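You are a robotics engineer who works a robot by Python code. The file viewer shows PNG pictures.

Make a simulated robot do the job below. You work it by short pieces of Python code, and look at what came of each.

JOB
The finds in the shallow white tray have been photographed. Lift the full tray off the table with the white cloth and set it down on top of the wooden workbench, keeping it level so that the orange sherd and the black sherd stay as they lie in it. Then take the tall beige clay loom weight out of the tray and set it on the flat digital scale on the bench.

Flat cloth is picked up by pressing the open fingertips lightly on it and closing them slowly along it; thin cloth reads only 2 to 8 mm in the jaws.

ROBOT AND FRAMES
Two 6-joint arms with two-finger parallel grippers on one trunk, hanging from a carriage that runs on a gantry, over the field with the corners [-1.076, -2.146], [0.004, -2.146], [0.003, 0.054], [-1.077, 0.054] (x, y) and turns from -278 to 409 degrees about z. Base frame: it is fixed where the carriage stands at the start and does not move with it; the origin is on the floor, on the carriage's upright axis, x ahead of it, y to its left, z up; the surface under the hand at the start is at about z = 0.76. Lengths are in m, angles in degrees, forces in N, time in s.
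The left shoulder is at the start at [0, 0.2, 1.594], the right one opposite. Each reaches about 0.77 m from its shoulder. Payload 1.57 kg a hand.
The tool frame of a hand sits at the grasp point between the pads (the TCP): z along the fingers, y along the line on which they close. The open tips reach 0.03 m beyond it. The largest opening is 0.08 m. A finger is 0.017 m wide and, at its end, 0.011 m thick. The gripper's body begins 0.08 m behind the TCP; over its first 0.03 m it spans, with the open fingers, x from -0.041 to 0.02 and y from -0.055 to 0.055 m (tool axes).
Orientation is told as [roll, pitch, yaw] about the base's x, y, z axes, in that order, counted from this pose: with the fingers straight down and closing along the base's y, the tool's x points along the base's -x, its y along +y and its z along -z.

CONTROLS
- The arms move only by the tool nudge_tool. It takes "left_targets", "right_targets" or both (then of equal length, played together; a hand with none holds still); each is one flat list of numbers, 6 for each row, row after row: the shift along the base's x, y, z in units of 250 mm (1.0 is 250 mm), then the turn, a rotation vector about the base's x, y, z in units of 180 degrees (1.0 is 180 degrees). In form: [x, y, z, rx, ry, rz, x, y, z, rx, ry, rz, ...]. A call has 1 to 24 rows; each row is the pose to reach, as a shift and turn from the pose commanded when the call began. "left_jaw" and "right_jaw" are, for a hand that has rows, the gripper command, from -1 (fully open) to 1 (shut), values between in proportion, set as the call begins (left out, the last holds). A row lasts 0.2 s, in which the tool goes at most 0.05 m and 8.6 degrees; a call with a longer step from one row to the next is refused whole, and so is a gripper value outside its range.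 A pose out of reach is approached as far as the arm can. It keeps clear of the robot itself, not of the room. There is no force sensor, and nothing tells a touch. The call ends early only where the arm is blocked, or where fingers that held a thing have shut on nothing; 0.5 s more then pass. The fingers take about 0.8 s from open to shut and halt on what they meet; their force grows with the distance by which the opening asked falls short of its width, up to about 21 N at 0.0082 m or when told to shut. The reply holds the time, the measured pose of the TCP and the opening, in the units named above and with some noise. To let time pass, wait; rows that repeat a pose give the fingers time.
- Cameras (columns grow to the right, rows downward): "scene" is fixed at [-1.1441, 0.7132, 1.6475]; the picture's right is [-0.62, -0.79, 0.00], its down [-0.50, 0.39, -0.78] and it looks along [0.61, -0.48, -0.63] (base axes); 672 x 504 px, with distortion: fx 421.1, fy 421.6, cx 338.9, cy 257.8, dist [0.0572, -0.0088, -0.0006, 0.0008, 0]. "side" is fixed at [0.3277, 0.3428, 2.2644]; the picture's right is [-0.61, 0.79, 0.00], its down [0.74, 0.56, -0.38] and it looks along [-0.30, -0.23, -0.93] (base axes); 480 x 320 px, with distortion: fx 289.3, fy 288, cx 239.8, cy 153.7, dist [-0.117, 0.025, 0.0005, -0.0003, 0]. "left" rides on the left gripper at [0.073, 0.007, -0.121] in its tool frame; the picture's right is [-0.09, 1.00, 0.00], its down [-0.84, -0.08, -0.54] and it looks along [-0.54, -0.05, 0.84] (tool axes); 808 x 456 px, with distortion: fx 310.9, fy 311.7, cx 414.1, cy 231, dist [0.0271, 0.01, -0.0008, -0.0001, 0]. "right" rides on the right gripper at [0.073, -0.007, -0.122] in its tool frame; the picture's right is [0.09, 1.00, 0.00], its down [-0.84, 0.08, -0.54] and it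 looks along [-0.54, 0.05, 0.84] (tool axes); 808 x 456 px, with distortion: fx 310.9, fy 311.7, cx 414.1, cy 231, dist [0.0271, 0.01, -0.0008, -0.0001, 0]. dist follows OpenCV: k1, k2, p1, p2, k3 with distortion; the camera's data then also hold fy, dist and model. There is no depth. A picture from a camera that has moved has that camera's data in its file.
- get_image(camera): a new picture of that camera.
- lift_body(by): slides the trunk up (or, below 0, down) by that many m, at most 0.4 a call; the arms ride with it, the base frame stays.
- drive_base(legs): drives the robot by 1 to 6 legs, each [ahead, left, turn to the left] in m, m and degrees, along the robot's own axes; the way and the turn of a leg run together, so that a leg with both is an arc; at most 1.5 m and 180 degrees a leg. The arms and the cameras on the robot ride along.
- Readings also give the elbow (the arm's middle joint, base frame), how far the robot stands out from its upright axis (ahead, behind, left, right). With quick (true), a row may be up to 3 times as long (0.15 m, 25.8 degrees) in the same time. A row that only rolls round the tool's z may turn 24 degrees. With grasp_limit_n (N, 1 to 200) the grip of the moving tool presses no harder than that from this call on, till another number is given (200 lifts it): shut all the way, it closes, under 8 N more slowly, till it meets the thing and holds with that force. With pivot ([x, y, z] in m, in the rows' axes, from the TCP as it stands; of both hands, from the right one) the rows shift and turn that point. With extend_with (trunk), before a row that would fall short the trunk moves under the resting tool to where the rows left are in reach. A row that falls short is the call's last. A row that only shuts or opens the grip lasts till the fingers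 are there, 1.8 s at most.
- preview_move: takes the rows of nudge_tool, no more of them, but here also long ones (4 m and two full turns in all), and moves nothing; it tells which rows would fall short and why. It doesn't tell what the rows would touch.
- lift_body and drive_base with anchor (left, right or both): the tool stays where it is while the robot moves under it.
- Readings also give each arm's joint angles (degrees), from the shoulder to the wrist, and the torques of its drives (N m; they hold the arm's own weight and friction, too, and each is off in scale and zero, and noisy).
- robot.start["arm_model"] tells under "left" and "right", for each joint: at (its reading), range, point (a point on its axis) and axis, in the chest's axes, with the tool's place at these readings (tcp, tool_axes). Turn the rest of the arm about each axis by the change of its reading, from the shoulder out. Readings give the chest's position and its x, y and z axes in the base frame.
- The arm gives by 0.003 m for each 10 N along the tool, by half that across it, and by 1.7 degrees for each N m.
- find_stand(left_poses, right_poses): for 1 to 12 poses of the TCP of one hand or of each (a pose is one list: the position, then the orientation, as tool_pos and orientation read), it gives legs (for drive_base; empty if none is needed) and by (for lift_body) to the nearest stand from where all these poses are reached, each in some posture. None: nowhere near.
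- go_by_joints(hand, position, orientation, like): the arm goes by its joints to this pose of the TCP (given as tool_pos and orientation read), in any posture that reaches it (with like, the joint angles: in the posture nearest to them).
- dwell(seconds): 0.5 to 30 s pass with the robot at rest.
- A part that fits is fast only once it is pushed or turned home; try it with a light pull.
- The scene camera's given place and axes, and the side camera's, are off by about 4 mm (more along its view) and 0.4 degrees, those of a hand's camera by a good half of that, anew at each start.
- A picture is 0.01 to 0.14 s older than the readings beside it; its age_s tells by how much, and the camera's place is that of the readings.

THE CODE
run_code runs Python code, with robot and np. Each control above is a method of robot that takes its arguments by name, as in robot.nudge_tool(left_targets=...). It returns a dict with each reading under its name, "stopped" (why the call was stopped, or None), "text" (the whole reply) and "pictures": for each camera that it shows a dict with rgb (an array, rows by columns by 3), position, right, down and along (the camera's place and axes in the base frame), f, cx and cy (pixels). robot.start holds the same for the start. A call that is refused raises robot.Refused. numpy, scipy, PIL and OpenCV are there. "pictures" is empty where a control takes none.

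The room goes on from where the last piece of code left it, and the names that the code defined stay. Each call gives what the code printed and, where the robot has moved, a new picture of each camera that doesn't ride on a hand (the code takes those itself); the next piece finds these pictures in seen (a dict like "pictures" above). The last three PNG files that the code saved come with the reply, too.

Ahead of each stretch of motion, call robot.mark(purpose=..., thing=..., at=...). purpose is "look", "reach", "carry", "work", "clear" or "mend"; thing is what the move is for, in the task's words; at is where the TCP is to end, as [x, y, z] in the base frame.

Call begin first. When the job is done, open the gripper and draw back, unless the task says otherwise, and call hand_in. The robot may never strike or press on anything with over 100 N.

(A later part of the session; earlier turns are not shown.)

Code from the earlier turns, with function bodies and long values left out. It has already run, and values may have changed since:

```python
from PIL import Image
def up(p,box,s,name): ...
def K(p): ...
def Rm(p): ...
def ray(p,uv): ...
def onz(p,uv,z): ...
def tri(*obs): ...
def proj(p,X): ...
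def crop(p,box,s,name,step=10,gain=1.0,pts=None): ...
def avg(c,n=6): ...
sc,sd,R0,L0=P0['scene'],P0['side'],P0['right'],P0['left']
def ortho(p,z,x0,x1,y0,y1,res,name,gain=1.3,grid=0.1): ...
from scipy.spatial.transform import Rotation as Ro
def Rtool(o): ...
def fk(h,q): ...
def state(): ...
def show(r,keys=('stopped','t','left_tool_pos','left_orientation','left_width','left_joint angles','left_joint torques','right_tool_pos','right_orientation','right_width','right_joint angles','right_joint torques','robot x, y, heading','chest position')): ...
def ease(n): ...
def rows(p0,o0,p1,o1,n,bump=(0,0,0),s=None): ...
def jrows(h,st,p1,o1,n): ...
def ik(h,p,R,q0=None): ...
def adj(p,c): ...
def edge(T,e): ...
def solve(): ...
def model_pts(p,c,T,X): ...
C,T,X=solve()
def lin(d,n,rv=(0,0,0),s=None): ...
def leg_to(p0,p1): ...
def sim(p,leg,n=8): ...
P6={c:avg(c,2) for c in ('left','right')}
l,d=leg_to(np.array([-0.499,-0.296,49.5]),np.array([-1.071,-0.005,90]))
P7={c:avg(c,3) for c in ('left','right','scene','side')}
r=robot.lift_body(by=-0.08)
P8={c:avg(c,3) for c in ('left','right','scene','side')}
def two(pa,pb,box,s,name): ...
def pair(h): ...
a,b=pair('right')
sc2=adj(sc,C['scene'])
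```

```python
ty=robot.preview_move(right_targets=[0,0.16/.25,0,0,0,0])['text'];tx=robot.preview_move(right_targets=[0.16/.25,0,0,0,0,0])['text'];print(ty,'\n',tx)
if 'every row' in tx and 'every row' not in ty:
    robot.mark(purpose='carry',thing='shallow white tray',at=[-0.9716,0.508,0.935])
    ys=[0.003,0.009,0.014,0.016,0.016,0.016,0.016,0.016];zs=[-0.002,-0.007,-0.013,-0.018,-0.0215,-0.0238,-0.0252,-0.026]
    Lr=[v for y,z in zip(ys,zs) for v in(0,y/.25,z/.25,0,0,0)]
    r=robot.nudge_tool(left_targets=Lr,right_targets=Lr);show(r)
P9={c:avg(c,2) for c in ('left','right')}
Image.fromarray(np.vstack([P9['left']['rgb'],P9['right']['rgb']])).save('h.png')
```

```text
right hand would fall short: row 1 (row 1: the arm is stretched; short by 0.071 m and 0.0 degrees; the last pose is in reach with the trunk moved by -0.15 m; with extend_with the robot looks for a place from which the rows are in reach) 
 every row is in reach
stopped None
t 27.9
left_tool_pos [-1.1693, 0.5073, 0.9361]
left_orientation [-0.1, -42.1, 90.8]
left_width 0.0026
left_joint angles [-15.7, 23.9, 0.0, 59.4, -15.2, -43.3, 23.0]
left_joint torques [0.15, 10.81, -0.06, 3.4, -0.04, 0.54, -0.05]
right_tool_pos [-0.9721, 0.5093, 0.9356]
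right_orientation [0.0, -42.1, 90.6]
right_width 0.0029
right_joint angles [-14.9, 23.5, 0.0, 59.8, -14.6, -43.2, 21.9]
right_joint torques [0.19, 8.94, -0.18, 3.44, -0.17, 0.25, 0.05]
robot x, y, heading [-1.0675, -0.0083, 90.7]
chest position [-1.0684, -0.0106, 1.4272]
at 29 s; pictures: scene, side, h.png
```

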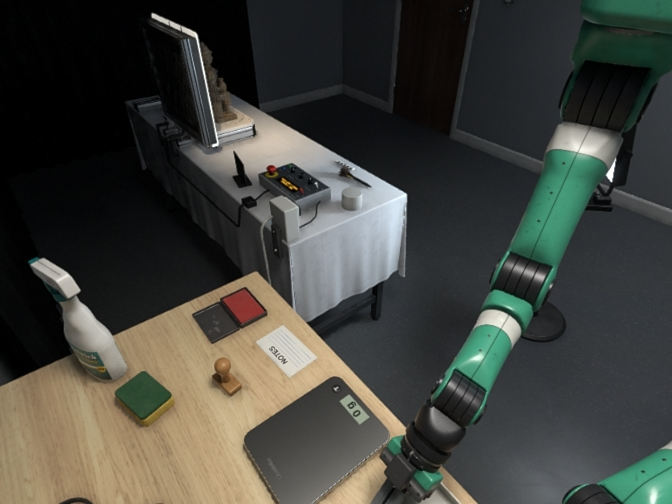

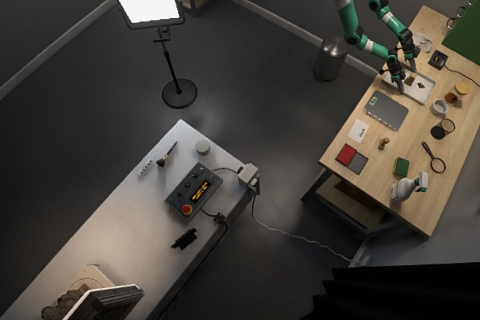

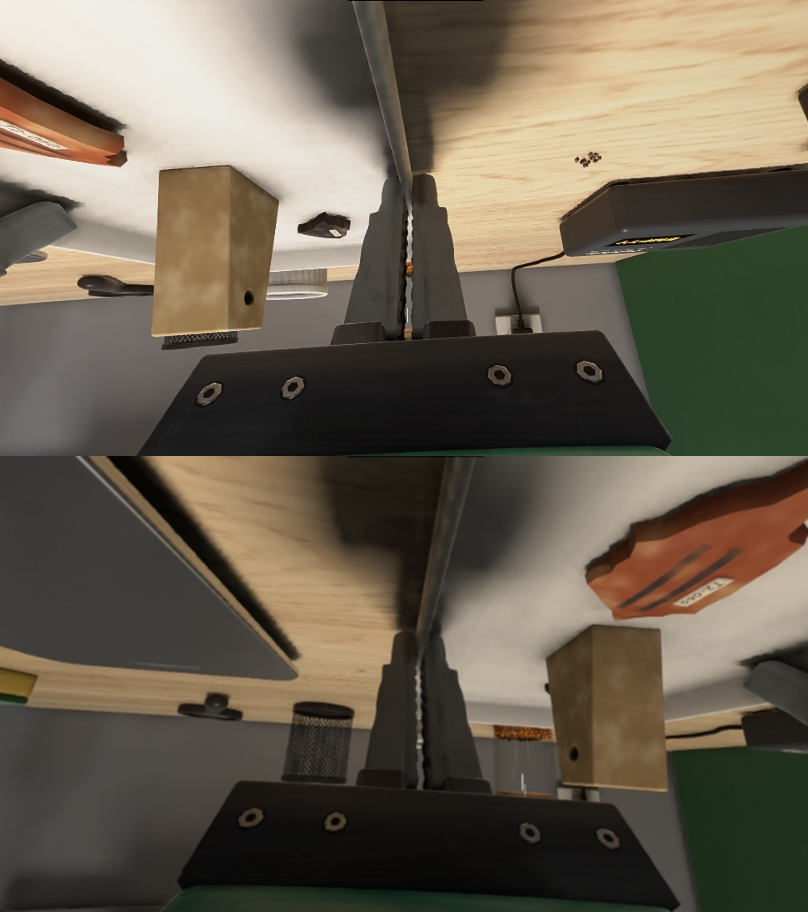

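```python
r9=r
robot.mark(purpose='clear',thing='shallow white tray',at=[-0.972,0.50,0.97])
r=robot.nudge_tool(left_targets=[0]*6,right_targets=[0]*6,left_jaw=0.0,right_jaw=-0.5);show(r)
from scipy.interpolate import PchipInterpolator
def spl(h,st,ts,ps,os_):
    p0=np.array(st[h+'_tool_pos']);o0=st[h+'_orientation']
    W=[np.zeros(6)]+[np.r_[(np.array(p)-p0)/.25,Ro.from_matrix(Rtool(o)@Rtool(o0).T).as_rotvec()/np.pi] for p,o in zip(ps,os_)]
    M=PchipInterpolator([-1,0]+list(ts)+[ts[-1]+1],[W[0]]+W+[W[-1]])(np.arange(1,ts[-1]+1))
    Cc=np.array(st['chest position']);A=np.array(st['chest axes']).T
    for m in M:
        p=p0+m[:3]*.25;R=Ro.from_rotvec(m[3:]*np.pi).as_matrix()@Rtool(o0)
        print(h,p,'tip',p+R@[0.0085,0,0.03],ik(h,A.T@(p-Cc),A.T@R)[0])
    return [float(v) for v in M.ravel()]
Rr=spl('right',r,[3,5,9],[[-0.972,0.493,0.972],[-0.995,0.468,0.985],[-1.072,0.464,0.985]],[[0,-47,90.7],[0,-50,90.7],[0,-50,90.9]])
Lr=spl('left',r,[3,5,9],[[-1.170,0.497,0.972],[-1.195,0.485,0.988],[-1.26,0.47,1.0]],[[0,-47,90.7],[0,-51,90.7],[0,-54,90.7]])
print(robot.preview_move(left_targets=Lr,right_targets=Rr)['text'])
P10={c:avg(c,2) for c in ('left','right')}
Image.fromarray(np.vstack([P10['left']['rgb'],P10['right']['rgb']])).save('h.png')
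```

```text
stopped None
t 29.7
left_tool_pos [-1.1692, 0.5082, 0.9328]
left_orientation [-0.1, -42.1, 90.8]
left_width 0.0397
left_joint angles [-15.7, 24.1, 0.0, 58.6, -15.3, -42.8, 23.2]
left_joint torques [-0.16, 11.08, -0.11, 4.16, -0.21, 0.69, -0.01]
right_tool_pos [-0.9727, 0.5084, 0.9333]
right_orientation [0.0, -42.1, 90.7]
right_width 0.0597
right_joint angles [-14.9, 23.5, 0.0, 59.6, -14.6, -42.9, 22.0]
right_joint torques [0.21, 9.92, -0.16, 4.64, -0.19, 0.55, -0.01]
robot x, y, heading [-1.0675, -0.0083, 90.7]
chest position [-1.0684, -0.0107, 1.427]
right [-0.9725  0.5061  0.9415] tip [-0.9727  0.5203  0.9137] [-15.13  21.82   0.    63.55 -14.68 -44.29  21.73]
right [-0.9722  0.5003  0.9582] tip [-0.9724  0.5155  0.931 ] [-15.55  18.77  -0.    71.15 -14.97 -46.93  21.41]
right [-0.972  0.493  0.972] tip [-0.9722  0.5091  0.9453] [-16.09  15.93  -0.    77.46 -15.59 -48.59  21.52]
right [-0.98    0.4791  0.9806] tip [-0.9802  0.4962  0.9545] [-18.31  12.7    0.    82.9  -18.02 -49.61  24.11]
right [-0.995  0.468  0.985] tip [-0.9952  0.4855  0.9592] [-21.57  11.12  -0.    85.37 -21.3  -50.54  28.11]
right [-1.0149  0.4662  0.985 ] tip [-1.0151  0.4837  0.9592] [-24.82  12.4    0.    83.59 -24.21 -51.31  32.17]
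right [-1.0405  0.465   0.985 ] tip [-1.0407  0.4825  0.9592] [-28.71  14.54  -0.    80.51 -27.6  -52.14  37.05]
right [-1.0626  0.4642  0.985 ] tip [-1.0629  0.4818  0.9592] [-31.84  16.75  -0.    77.25 -30.3  -52.69  41.07]
right [-1.072  0.464  0.985] tip [-1.0723  0.4815  0.9592] [-33.11  17.79  -0.    75.68 -31.39 -52.86  42.74]
left [-1.1693  0.5063  0.9408] tip [-1.1694  0.5206  0.913 ] [-15.97  22.85  -0.    61.75 -15.75 -43.85  23.45]
left [-1.1695  0.502   0.9575] tip [-1.1697  0.5171  0.9303] [-16.35  20.04  -0.    69.06 -15.98 -46.5   22.97]
left [-1.17   0.497  0.972] tip [-1.1702  0.5131  0.9453] [-16.76  17.52  -0.    75.07 -16.56 -48.05  22.91]
left [-1.1792  0.491   0.9813] tip [-1.1794  0.5082  0.9552] [-15.85  14.6   -0.    80.14 -16.27 -47.85  21.66]
left [-1.195  0.485  0.988] tip [-1.1952  0.503   0.9625] [-13.7   11.71  -0.    84.55 -14.66 -47.03  18.89]
left [-1.213   0.48    0.9925] tip [-1.2132  0.4984  0.9673] [-10.89   9.49  -0.    87.85 -11.98 -46.36  15.12]
left [-1.2345  0.4751  0.9963] tip [-1.2347  0.494   0.9715] [ -7.22   7.5   -0.    90.7   -8.18 -45.63  10.15]
left [-1.2525  0.4715  0.999 ] tip [-1.2527  0.4906  0.9744] [ -3.96   6.19   0.    92.52  -4.61 -45.12   5.65]
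left [-1.26  0.47  1.  ] tip [-1.2602  0.4893  0.9755] [ -2.55   5.73   0.    93.16  -3.02 -44.95   3.69]
every row is in reach
at 31 s; pictures: scene, side, h.png
```

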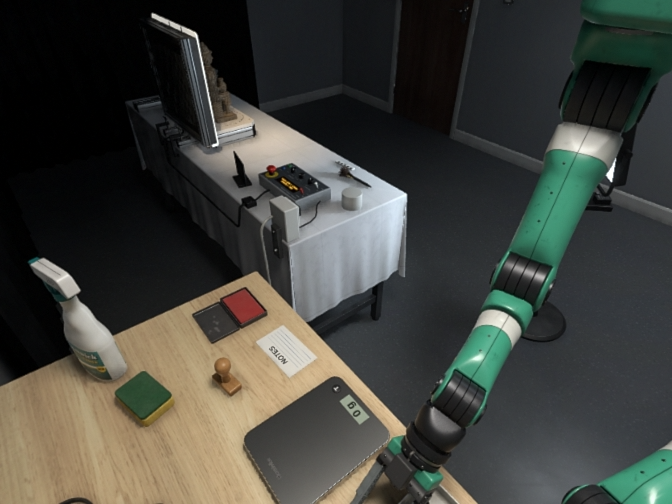

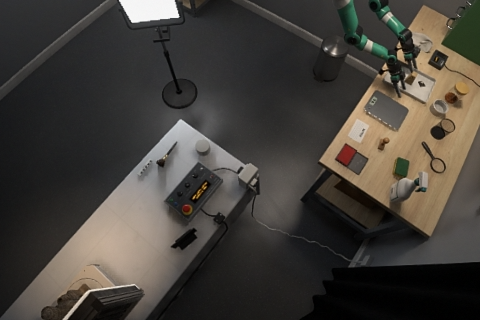

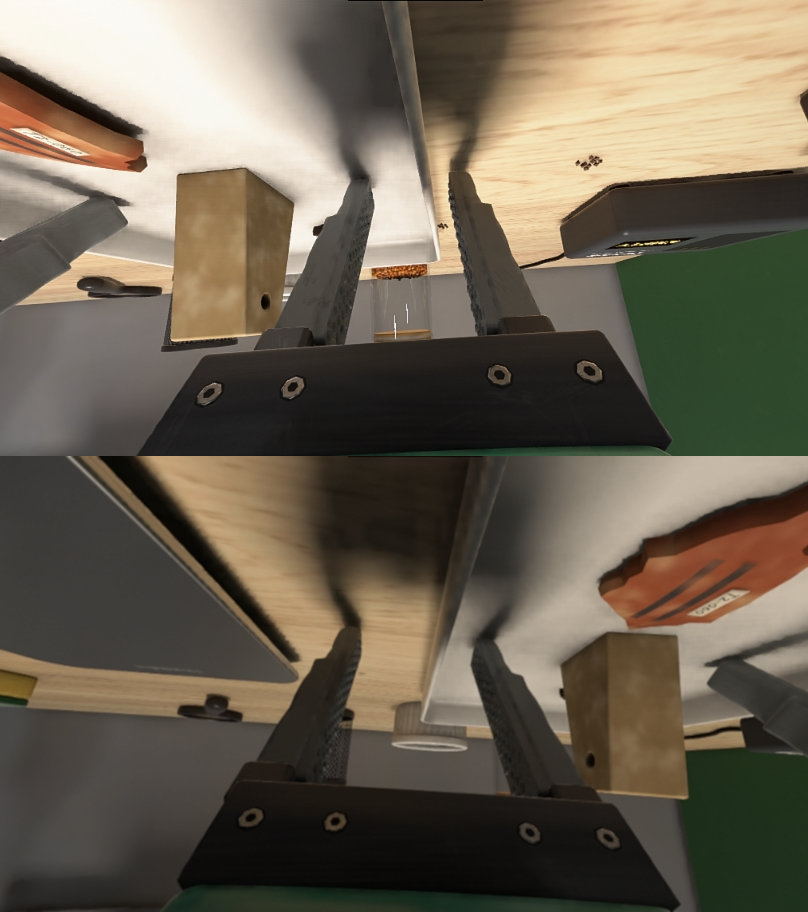

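```python
crop(P10['left'],(0,50,320,360),4,'a.png',20);crop(P10['right'],(490,20,808,360),4,'b.png',20)
```

```text
at 31 s; pictures: a.png, b.png
```

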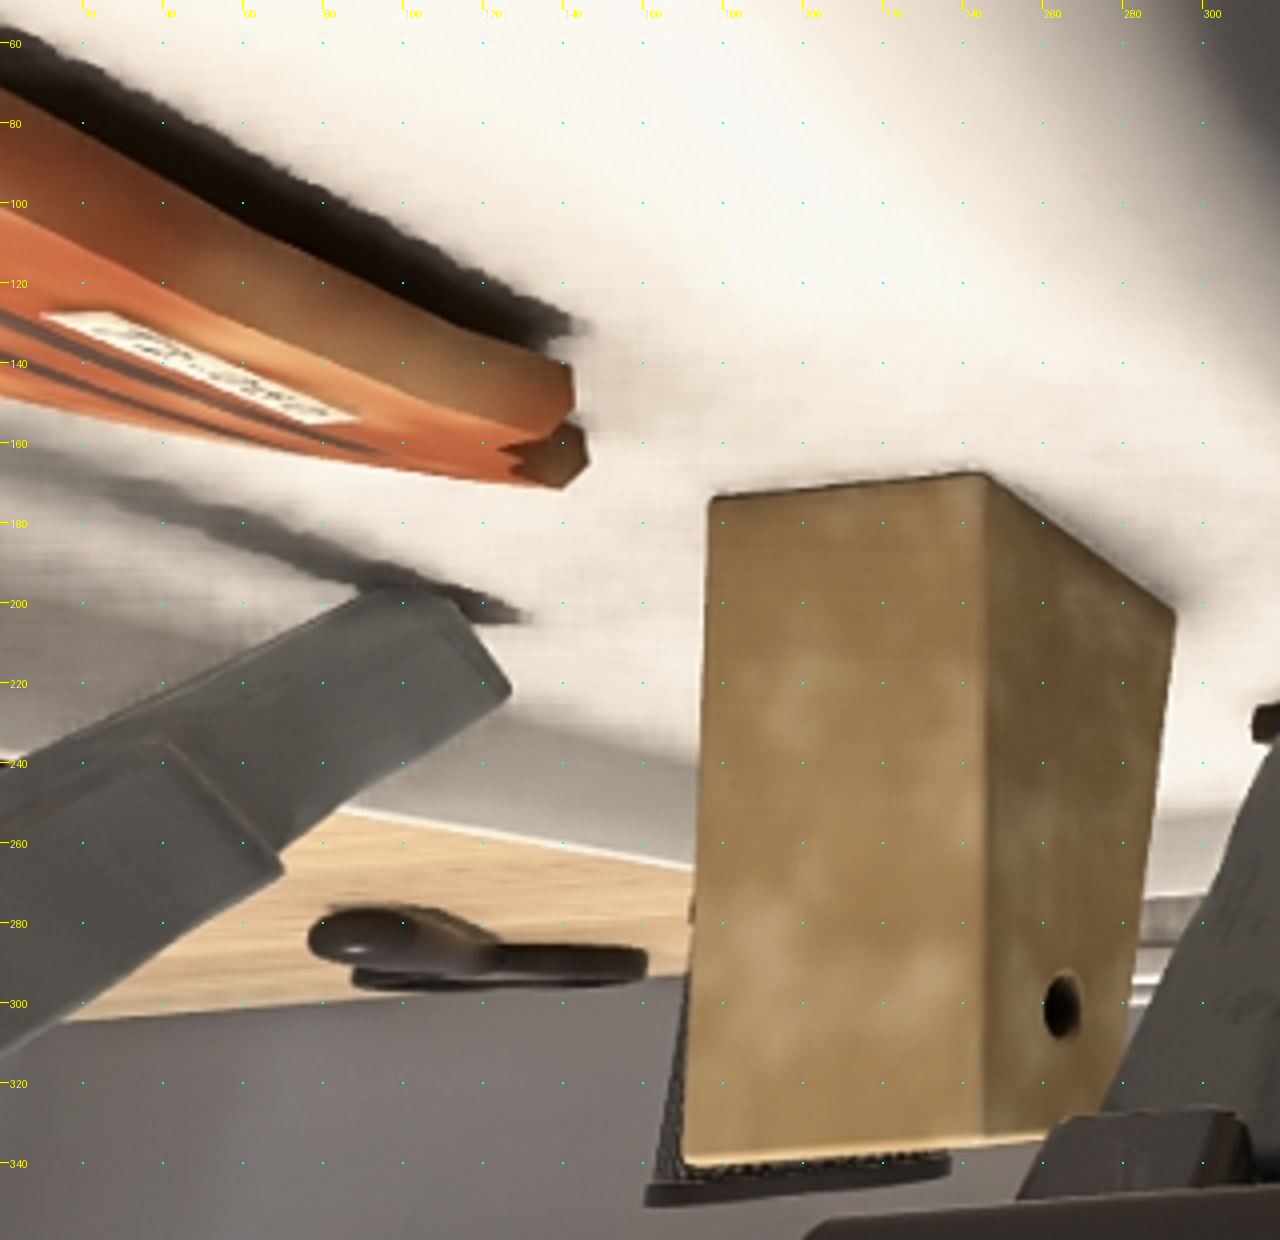

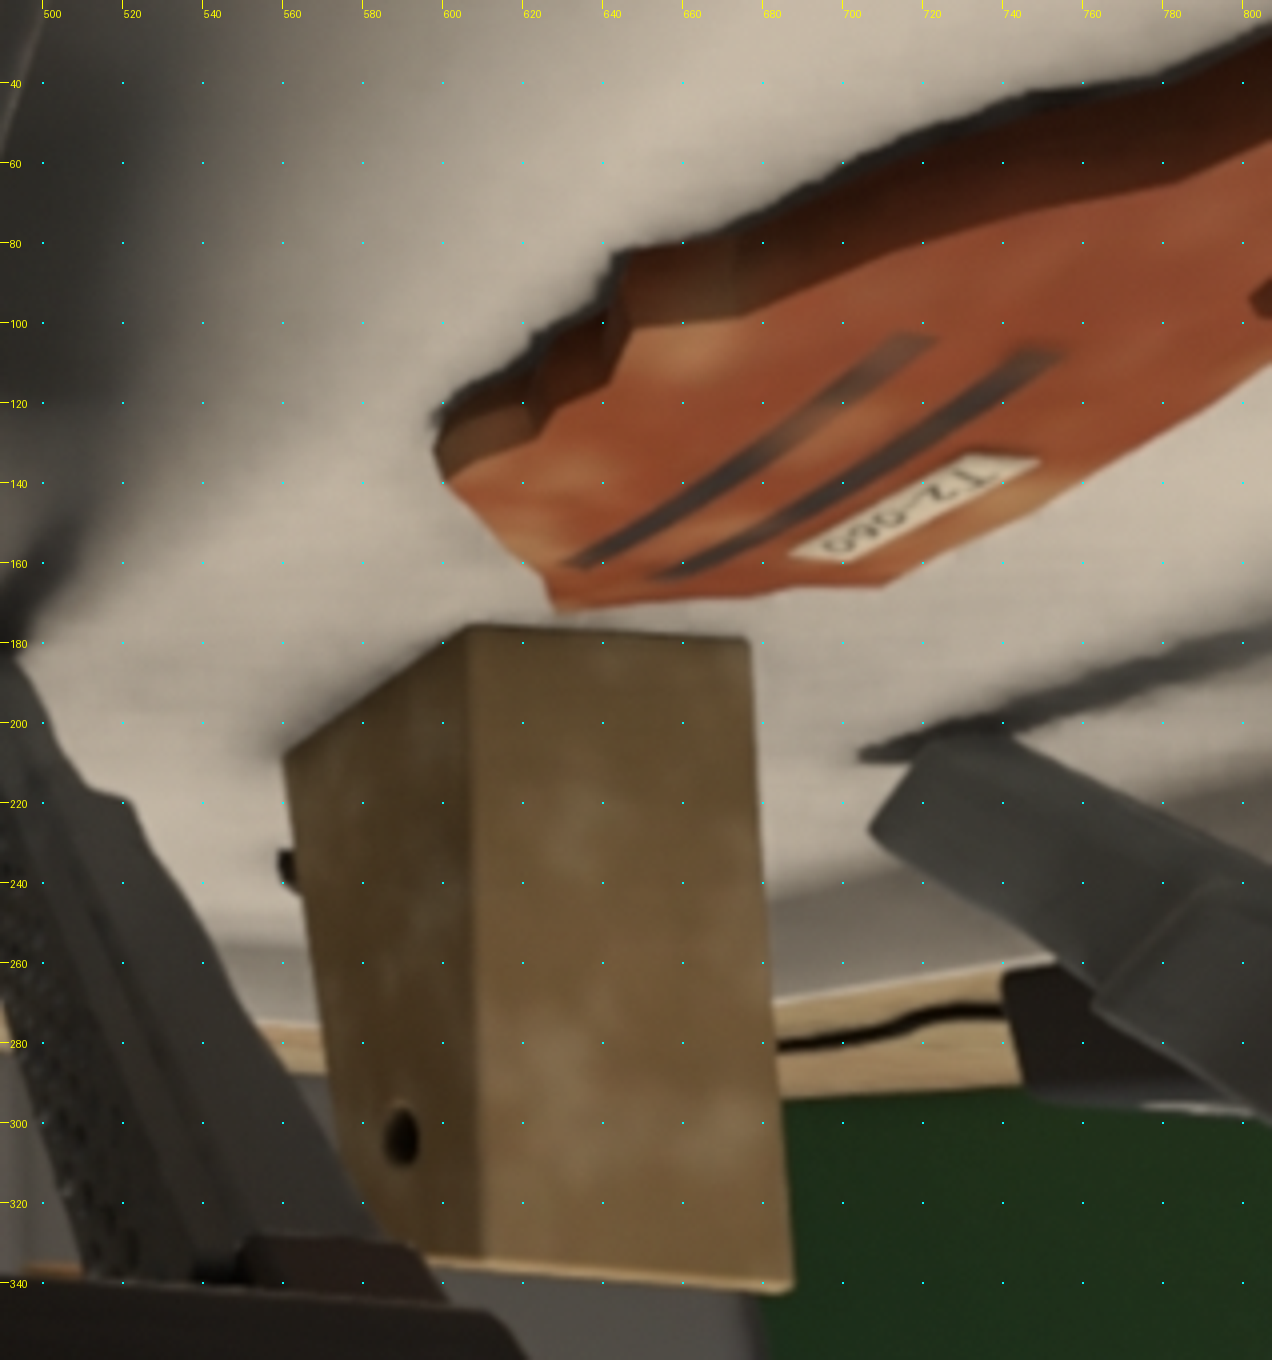

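```python
a,b=adj(P10['left'],C['left']),adj(P10['right'],C['right'])
Q=[]
for n,u,v in(('lb1',(245.7,167.3),(676.5,179)),('lb2',(176.7,173.5),(606.5,175.3)),('lt1',(245,334),(688,340)),('lt2',(170.3,339),(610,334.5)),('lab',(52,142),(716,147))):
    x,e=tri((a,u),(b,v));Q.append(x);print(n,x,e)
lx=float(np.mean([q[0] for q in Q[:4]]));print(lx)
assert -1.09<lx<-1.07
robot.mark(purpose='reach',thing='tall beige clay loom weight',at=[lx,0.516,0.955])
Rr=spl('right',r,[1,3,5,9],[np.array(r['right_tool_pos'])+[0,0,0.009],[-0.974,0.495,0.971],[-0.997,0.468,0.985],[lx,0.464,0.985]],[r['right_orientation'],[0,-47,90.7],[0,-50,90.7],[0,-50,90.9]])
Lr=spl('left',r,[1,3,5,9],[np.array(r['left_tool_pos'])+[0,0,0.009],[-1.172,0.499,0.971],[-1.197,0.485,0.988],[-1.27,0.47,1.01]],[r['left_orientation'],[0,-47,90.7],[0,-51,90.7],[0,-54,90.7]])
pv=robot.preview_move(left_targets=Lr,right_targets=Rr)['text'];print(pv)
if 'every row is in reach' in pv:
    r=robot.nudge_tool(left_targets=Lr,right_targets=Rr);show(r)
P11={c:avg(c,2) for c in ('left','right')}
Image.fromarray(np.vstack([P11['left']['rgb'],P11['right']['rgb']])).save('h.png')
crop(P11['right'],(320,60,520,280),5,'b.png',20)
```

```text
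lb1 [-1.0955  0.5034  0.9035] [0.0001, 0.0001]
lb2 [-1.0621  0.5047  0.9038] [0.0001, 0.0001]
lt1 [-1.0964  0.5123  0.9783] [0.0007, 0.0007]
lt2 [-1.0624  0.5142  0.9783] [0.0004, 0.0004]
lab [-1.0637  0.4577  0.916 ] [0.0001, 0.0001]
-1.0791172882965816
right [-0.9727  0.5084  0.9423] tip [-0.9729  0.5222  0.9143] [-14.95  22.83   0.    62.72 -14.   -45.29  21.09]
right [-0.973   0.5039  0.957 ] tip [-0.9732  0.5187  0.9295] [-15.41  20.14  -0.    69.36 -14.47 -47.37  21.05]
right [-0.974  0.495  0.971] tip [-0.9742  0.5111  0.9443] [-16.31  16.47  -0.    76.41 -15.91 -48.16  21.98]
right [-0.9822  0.4798  0.9804] tip [-0.9824  0.4968  0.9542] [-18.64  12.94   0.    82.45 -18.42 -49.44  24.64]
right [-0.997  0.468  0.985] tip [-0.9972  0.4855  0.9592] [-21.89  11.28   0.    85.16 -21.6  -50.6   28.52]
right [-1.0179  0.4662  0.985 ] tip [-1.0181  0.4837  0.9592] [-25.28  12.65   0.    83.23 -24.62 -51.4   32.75]
right [-1.0452  0.465   0.985 ] tip [-1.0455  0.4825  0.9592] [-29.39  15.02  -0.    79.81 -28.2  -52.26  37.93]
right [-1.069   0.4642  0.985 ] tip [-1.0692  0.4818  0.9592] [-32.7   17.48  -0.    76.14 -31.06 -52.8   42.23]
right [-1.0791  0.464   0.985 ] tip [-1.0794  0.4815  0.9592] [-34.04  18.65  -0.    74.36 -32.22 -52.96  44.03]
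left [-1.1692  0.5082  0.9418] tip [-1.1693  0.522   0.9138] [-15.8   23.71  -0.    61.15 -15.03 -44.85  22.78]
left [-1.17    0.505   0.9564] tip [-1.1701  0.5197  0.9289] [-16.05  21.2   -0.    67.59 -15.29 -46.96  22.37]
left [-1.172  0.499  0.971] tip [-1.1722  0.5151  0.9443] [-16.37  17.84   0.    74.34 -16.3  -47.55  22.56]
left [-1.1815  0.4919  0.9805] tip [-1.1817  0.5091  0.9545] [-15.45  14.61  -0.    79.86 -16.01 -47.39  21.28]
left [-1.197  0.485  0.988] tip [-1.1972  0.503   0.9625] [-13.37  11.63   0.    84.67 -14.32 -46.98  18.44]
left [-1.2166  0.4798  0.9953] tip [-1.2168  0.4983  0.9702] [-10.26   9.33   0.    88.74 -11.18 -46.96  14.08]
left [-1.2408  0.475   1.0024] tip [-1.241   0.4938  0.9776] [ -6.07   7.36   0.    92.36  -6.73 -46.99   8.31]
left [-1.2613  0.4714  1.0078] tip [-1.2616  0.4906  0.9833] [ -2.29   6.15  -0.    94.71  -2.61 -47.17   3.18]
left [-1.27  0.47  1.01] tip [-1.2702  0.4893  0.9855] [ -0.65   5.77   0.    95.53  -0.81 -47.3    0.98]
every row is in reach
stopped None
t 32.8
left_tool_pos [-1.2696, 0.4686, 1.0107]
left_orientation [0.0, -53.7, 90.2]
left_width 0.0397
left_joint angles [-0.4, 5.6, 0.0, 96.4, -0.1, -48.2, 0.2]
left_joint torques [0.2, 7.99, -0.1, 4.27, -0.08, 0.96, 0.01]
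right_tool_pos [-1.0777, 0.4636, 0.9847]
right_orientation [-0.3, -49.9, 91.0]
right_width 0.0597
right_joint angles [-34.0, 18.8, 0.0, 74.3, -32.4, -53.3, 44.2]
right_joint torques [0.65, 8.93, -0.18, 5.11, -0.37, 0.53, -0.06]
robot x, y, heading [-1.0675, -0.0083, 90.7]
chest position [-1.0684, -0.0107, 1.427]
at 33 s; pictures: scene, side, h.png, b.png
```

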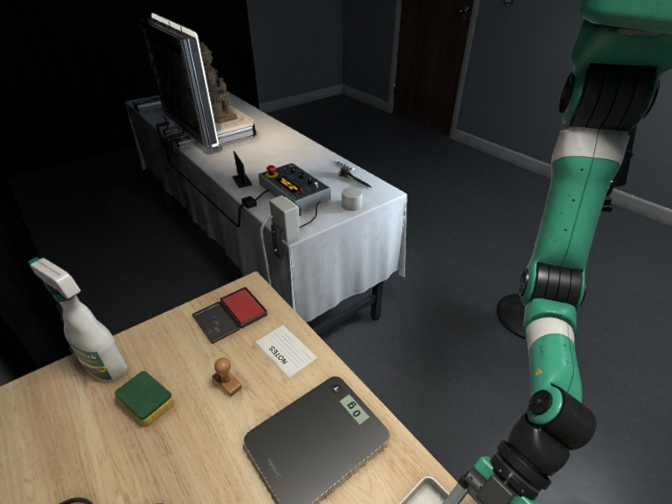

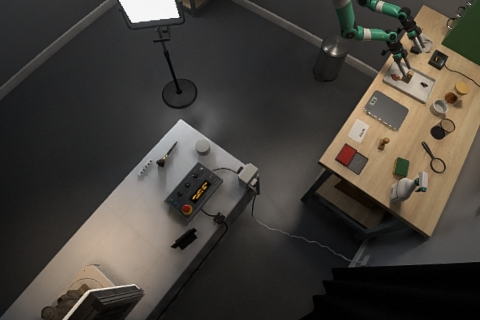

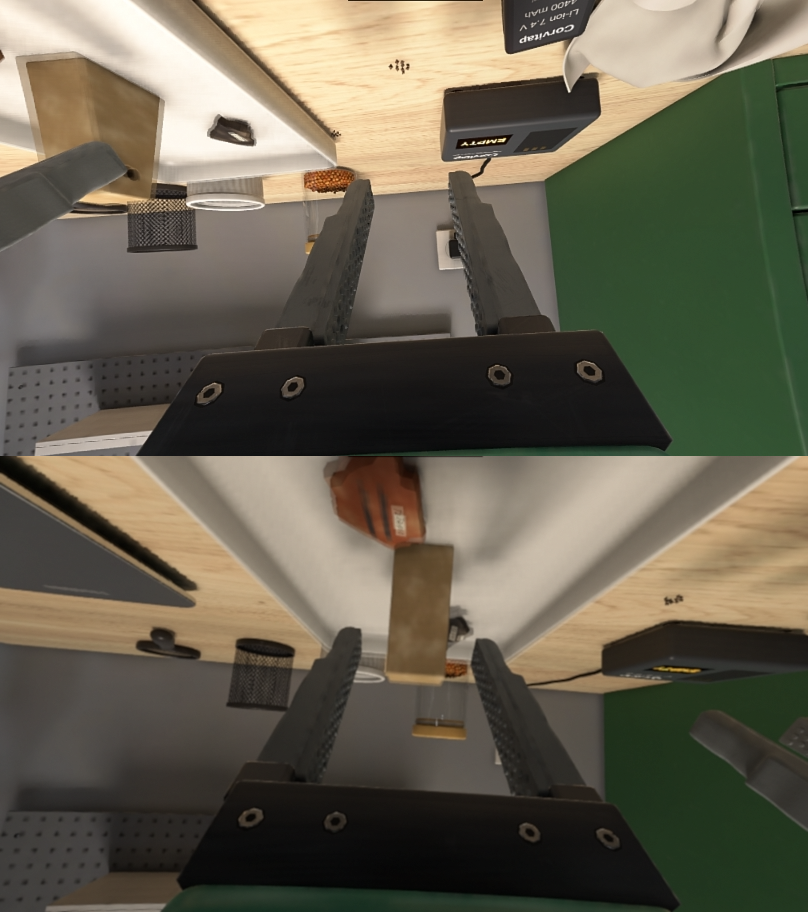

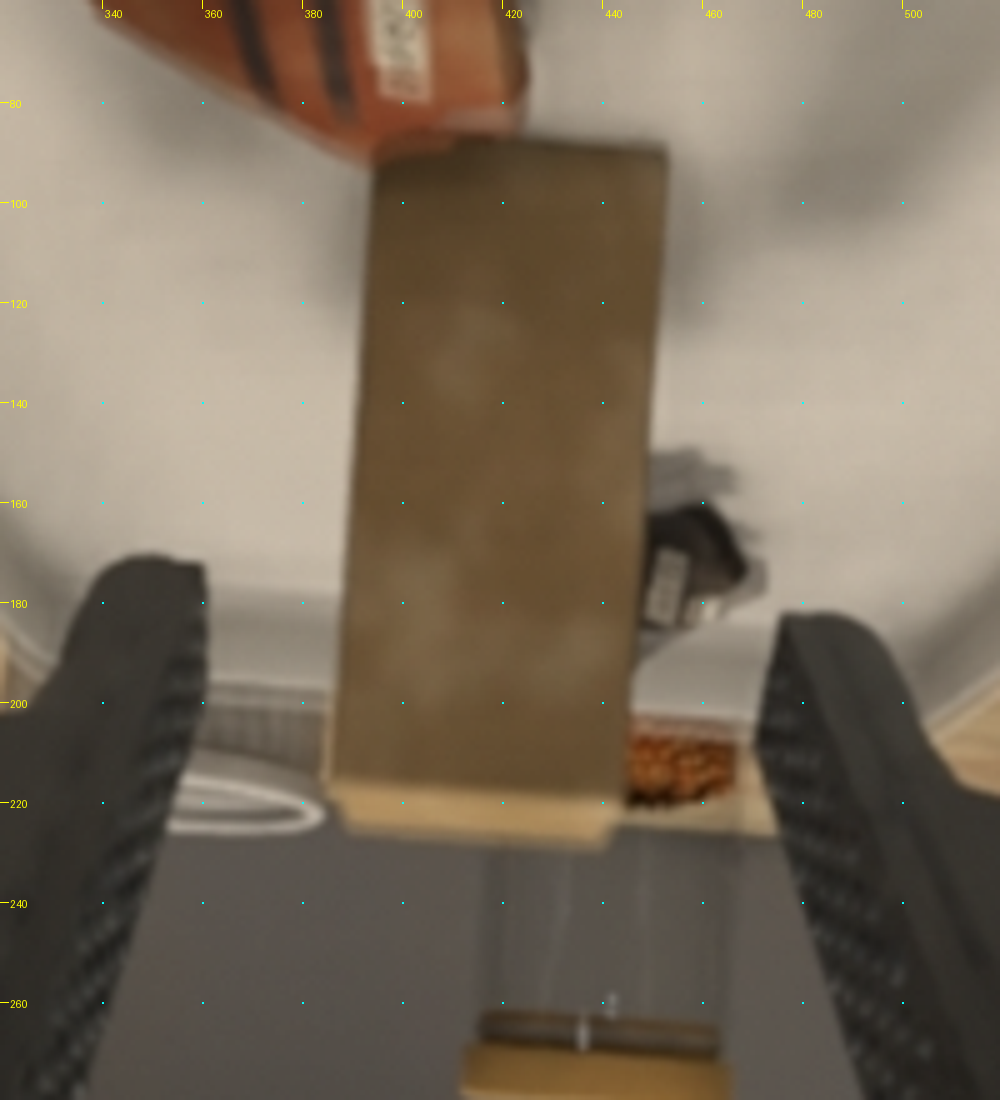

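```python
p=adj(robot.get_image(camera='right')['pictures']['right'],C['right']);print(proj(p,Q[:4]))
robot.mark(purpose='reach',thing='tall beige clay loom weight',at=[-1.0793,0.519,0.955])
st=dict(r);st['right_tool_pos']=[lx,0.464,0.985];st['right_orientation']=[0,-50,90.9]
Rr=spl('right',st,[6],[[-1.0795,0.519,0.955]],[[0,-50,91.4]])
pv=robot.preview_move(right_targets=Rr)['text'];print(pv)
if 'every row is in reach' in pv:
    r=robot.nudge_tool(right_targets=Rr);show(r,('stopped','right_tool_pos','right_orientation','right_joint torques'))
    if r['stopped'] is None:
        r=robot.nudge_tool(right_targets=[0]*6,right_jaw=1,grasp_limit_n=15);show(r);rl=r
P12={c:robot.get_image(camera=c)['pictures'][c] for c in ('left','right')}
Image.fromarray(np.vstack([P12['left']['rgb'],P12['right']['rgb']])).save('h.png')
```

```text
[[449.7783 101.7435]
 [395.8621  97.3771]
 [441.3372 223.1365]
 [386.6772 219.1279]]
right [-1.0791  0.4681  0.9828] tip [-1.0794  0.4856  0.957 ] [-33.67  19.42  -0.    72.62 -32.33 -51.93  44.25]
right [-1.0792  0.4783  0.9772] tip [-1.0795  0.4958  0.9514] [-32.77  21.46   0.    68.05 -32.75 -49.26  44.93]
right [-1.0793  0.4915  0.97  ] tip [-1.0797  0.509   0.9442] [-31.66  24.41  -0.    61.44 -33.7  -45.52  46.25]
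right [-1.0794  0.5047  0.9628] tip [-1.0798  0.5223  0.937 ] [-30.61  27.86  -0.    53.73 -35.36 -41.36  48.36]
right [-1.0795  0.5149  0.9572] tip [-1.0799  0.5324  0.9314] [-29.84  31.06  -0.    46.59 -37.53 -37.69  50.98]
right [-1.0795  0.519   0.955 ] tip [-1.0799  0.5365  0.9292] [-29.54  32.56  -0.    43.24 -38.79 -36.03  52.45]
every row is in reach
stopped None
right_tool_pos [-1.0798, 0.5195, 0.9547]
right_orientation [-0.2, -50.0, 91.3]
right_joint torques [0.71, 11.69, -0.19, 4.4, -0.42, 0.47, 0.01]
stopped None
t 39.8
left_tool_pos [-1.2696, 0.4687, 1.0106]
left_orientation [0.0, -53.7, 90.4]
left_width 0.0397
left_joint angles [-0.5, 5.7, 0.0, 96.3, -0.3, -48.2, 0.3]
left_joint torques [-0.08, 7.85, -0.15, 4.47, -0.04, 0.89, -0.01]
right_tool_pos [-1.0798, 0.5196, 0.9547]
right_orientation [-0.2, -50.0, 91.3]
right_width 0.0
right_joint angles [-29.7, 32.9, 0.0, 42.8, -39.1, -36.3, 52.9]
right_joint torques [0.24, 11.4, -0.17, 4.51, -0.39, 0.39, -0.03]
robot x, y, heading [-1.0675, -0.0083, 90.7]
chest position [-1.0684, -0.0107, 1.4271]
at 40 s; pictures: scene, side, h.png
```

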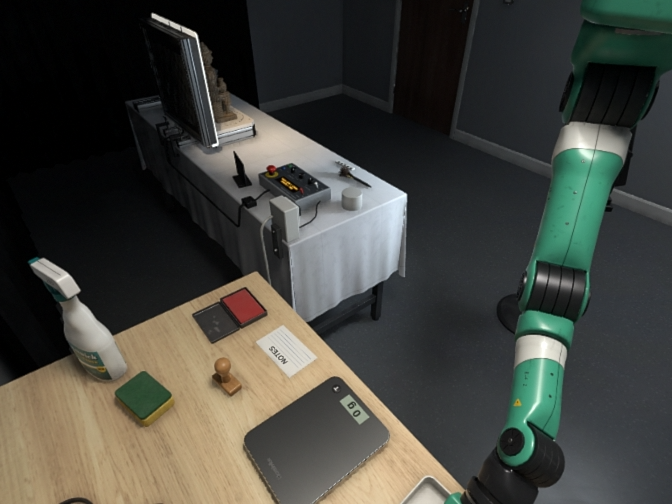

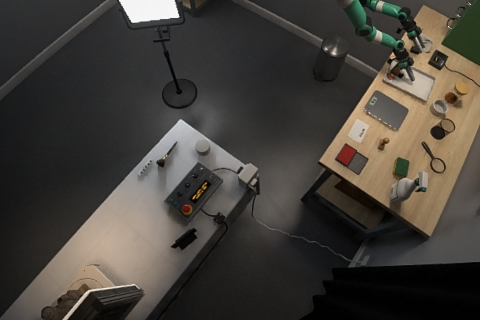

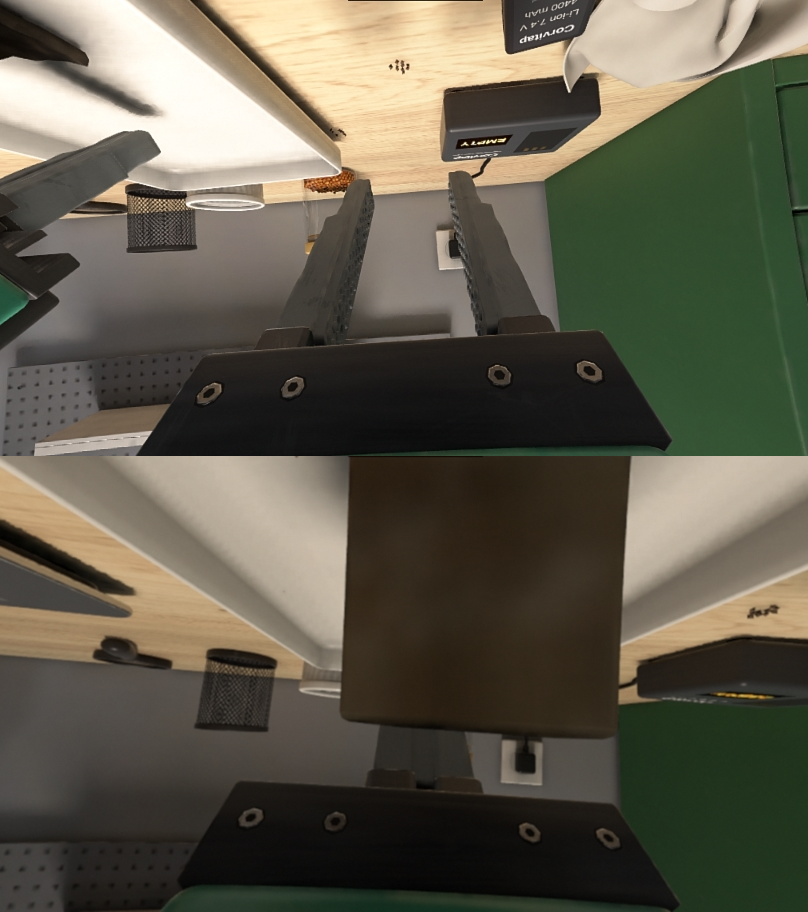

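```python
P13={c:robot.get_image(camera=c)['pictures'][c] for c in ('left','right','side','scene')}
Image.fromarray(np.vstack([P13['left']['rgb'],P13['right']['rgb'],p['rgb']])).save('h.png')
crop(P13['side'],(350,20,470,130),9,'a.png',10)
crop(P13['scene'],(360,400,600,504),5,'b.png',20)
```

```text
at 43 s; pictures: h.png, a.png, b.png
```

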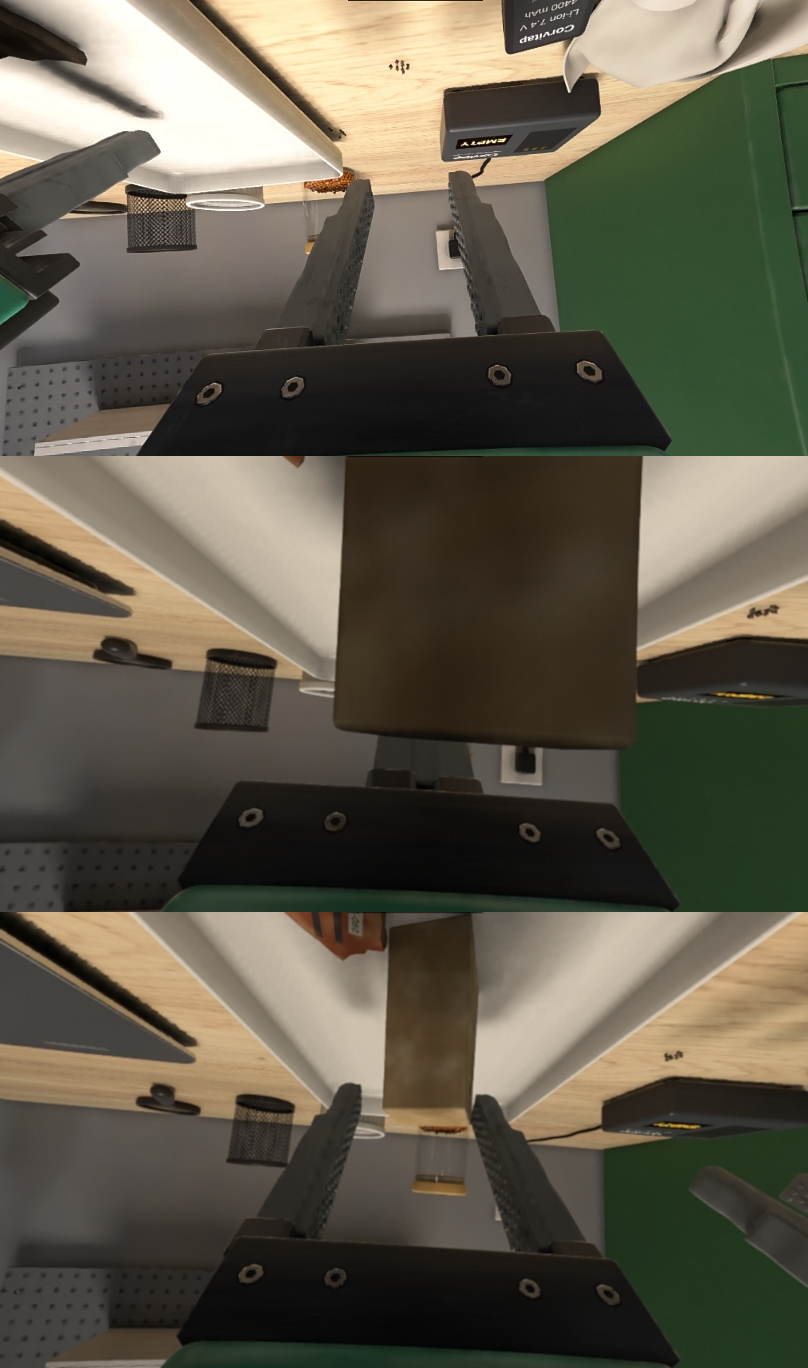

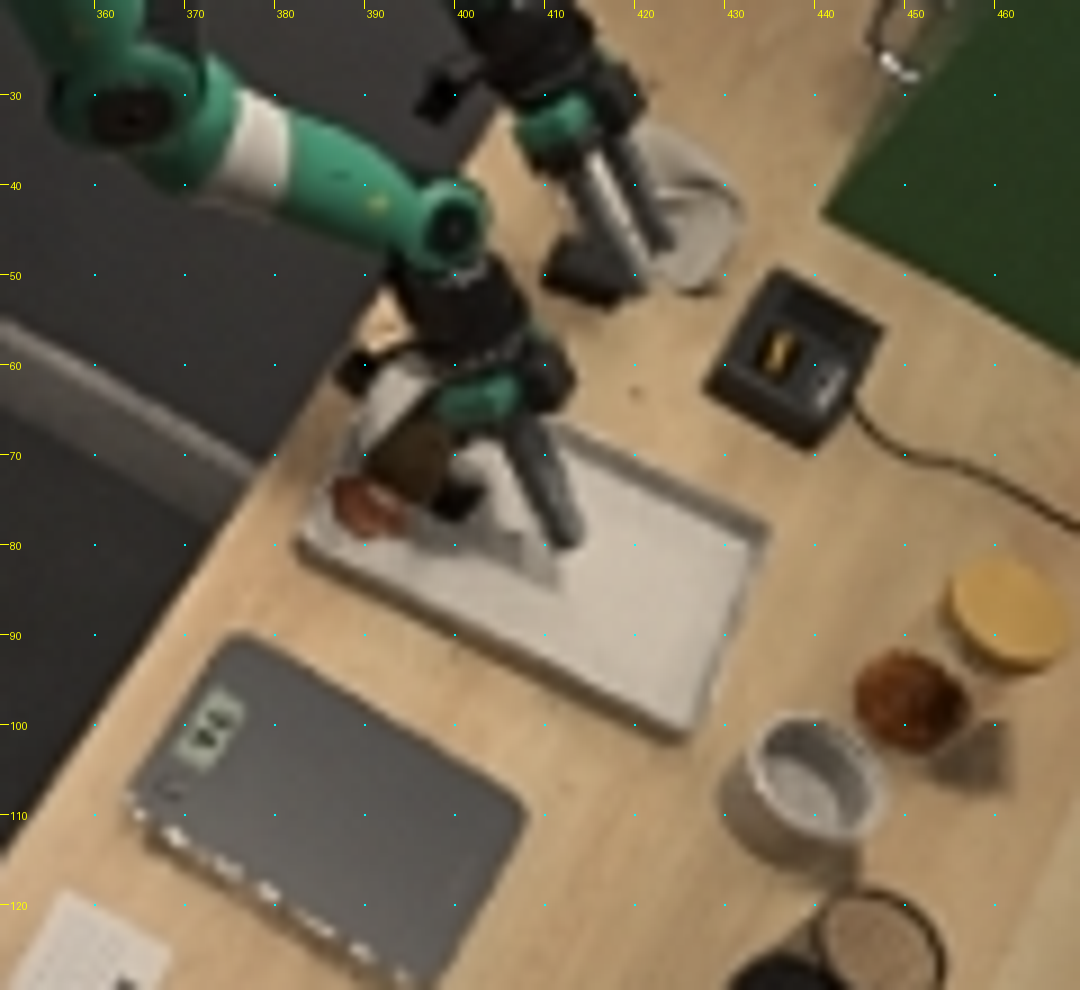

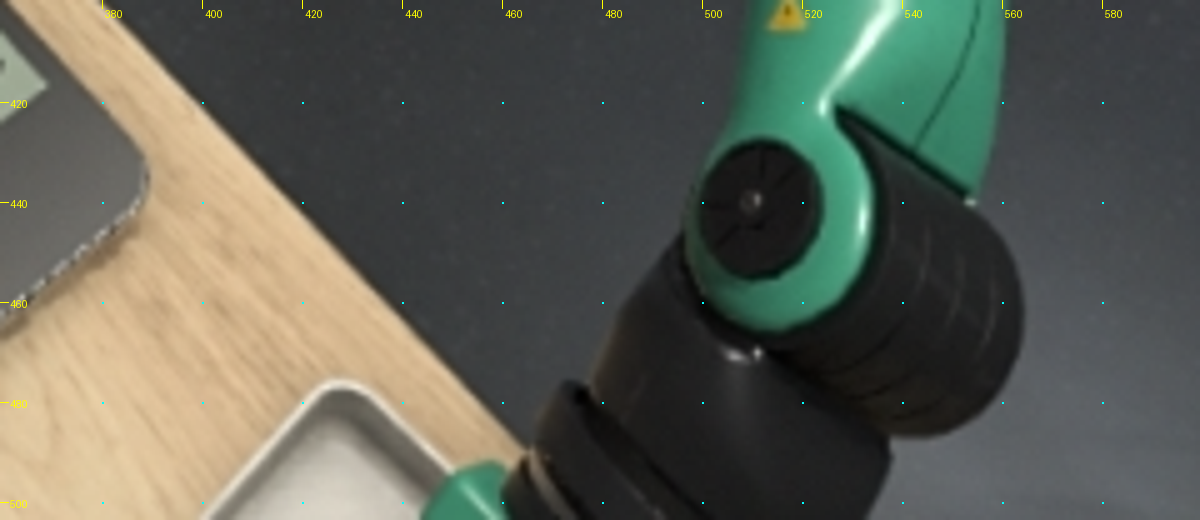

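```python
A_=[robot.get_image(camera='left')['pictures']['left'] for _ in range(3)]
P14={c:robot.get_image(camera=c)['pictures'][c] for c in ('right','scene')}
def tile(ps,box,s,name,nc=2,gain=1.0):
    ims=[]
    for q in ps:
        crop(q,box,s,'t1.bmp',20,gain=gain);ims.append(np.array(Image.open('t1.bmp')))
    while len(ims)%nc: ims.append(ims[0]*0)
    Image.fromarray(np.vstack([np.hstack(ims[i:i+nc]) for i in range(0,len(ims),nc)])).save(name)
tile([P11['left'],P12['left'],P13['left']]+A_,(0,0,380,220),2,'a.png')
tile([P11['right'],p,P12['right'],P14['right']],(0,0,808,300),1.5,'b.png',1)
crop(A_[-1],(120,0,380,220),5,'c.png',20)
```

```text
at 46 s; pictures: a.png, b.png, c.png
```

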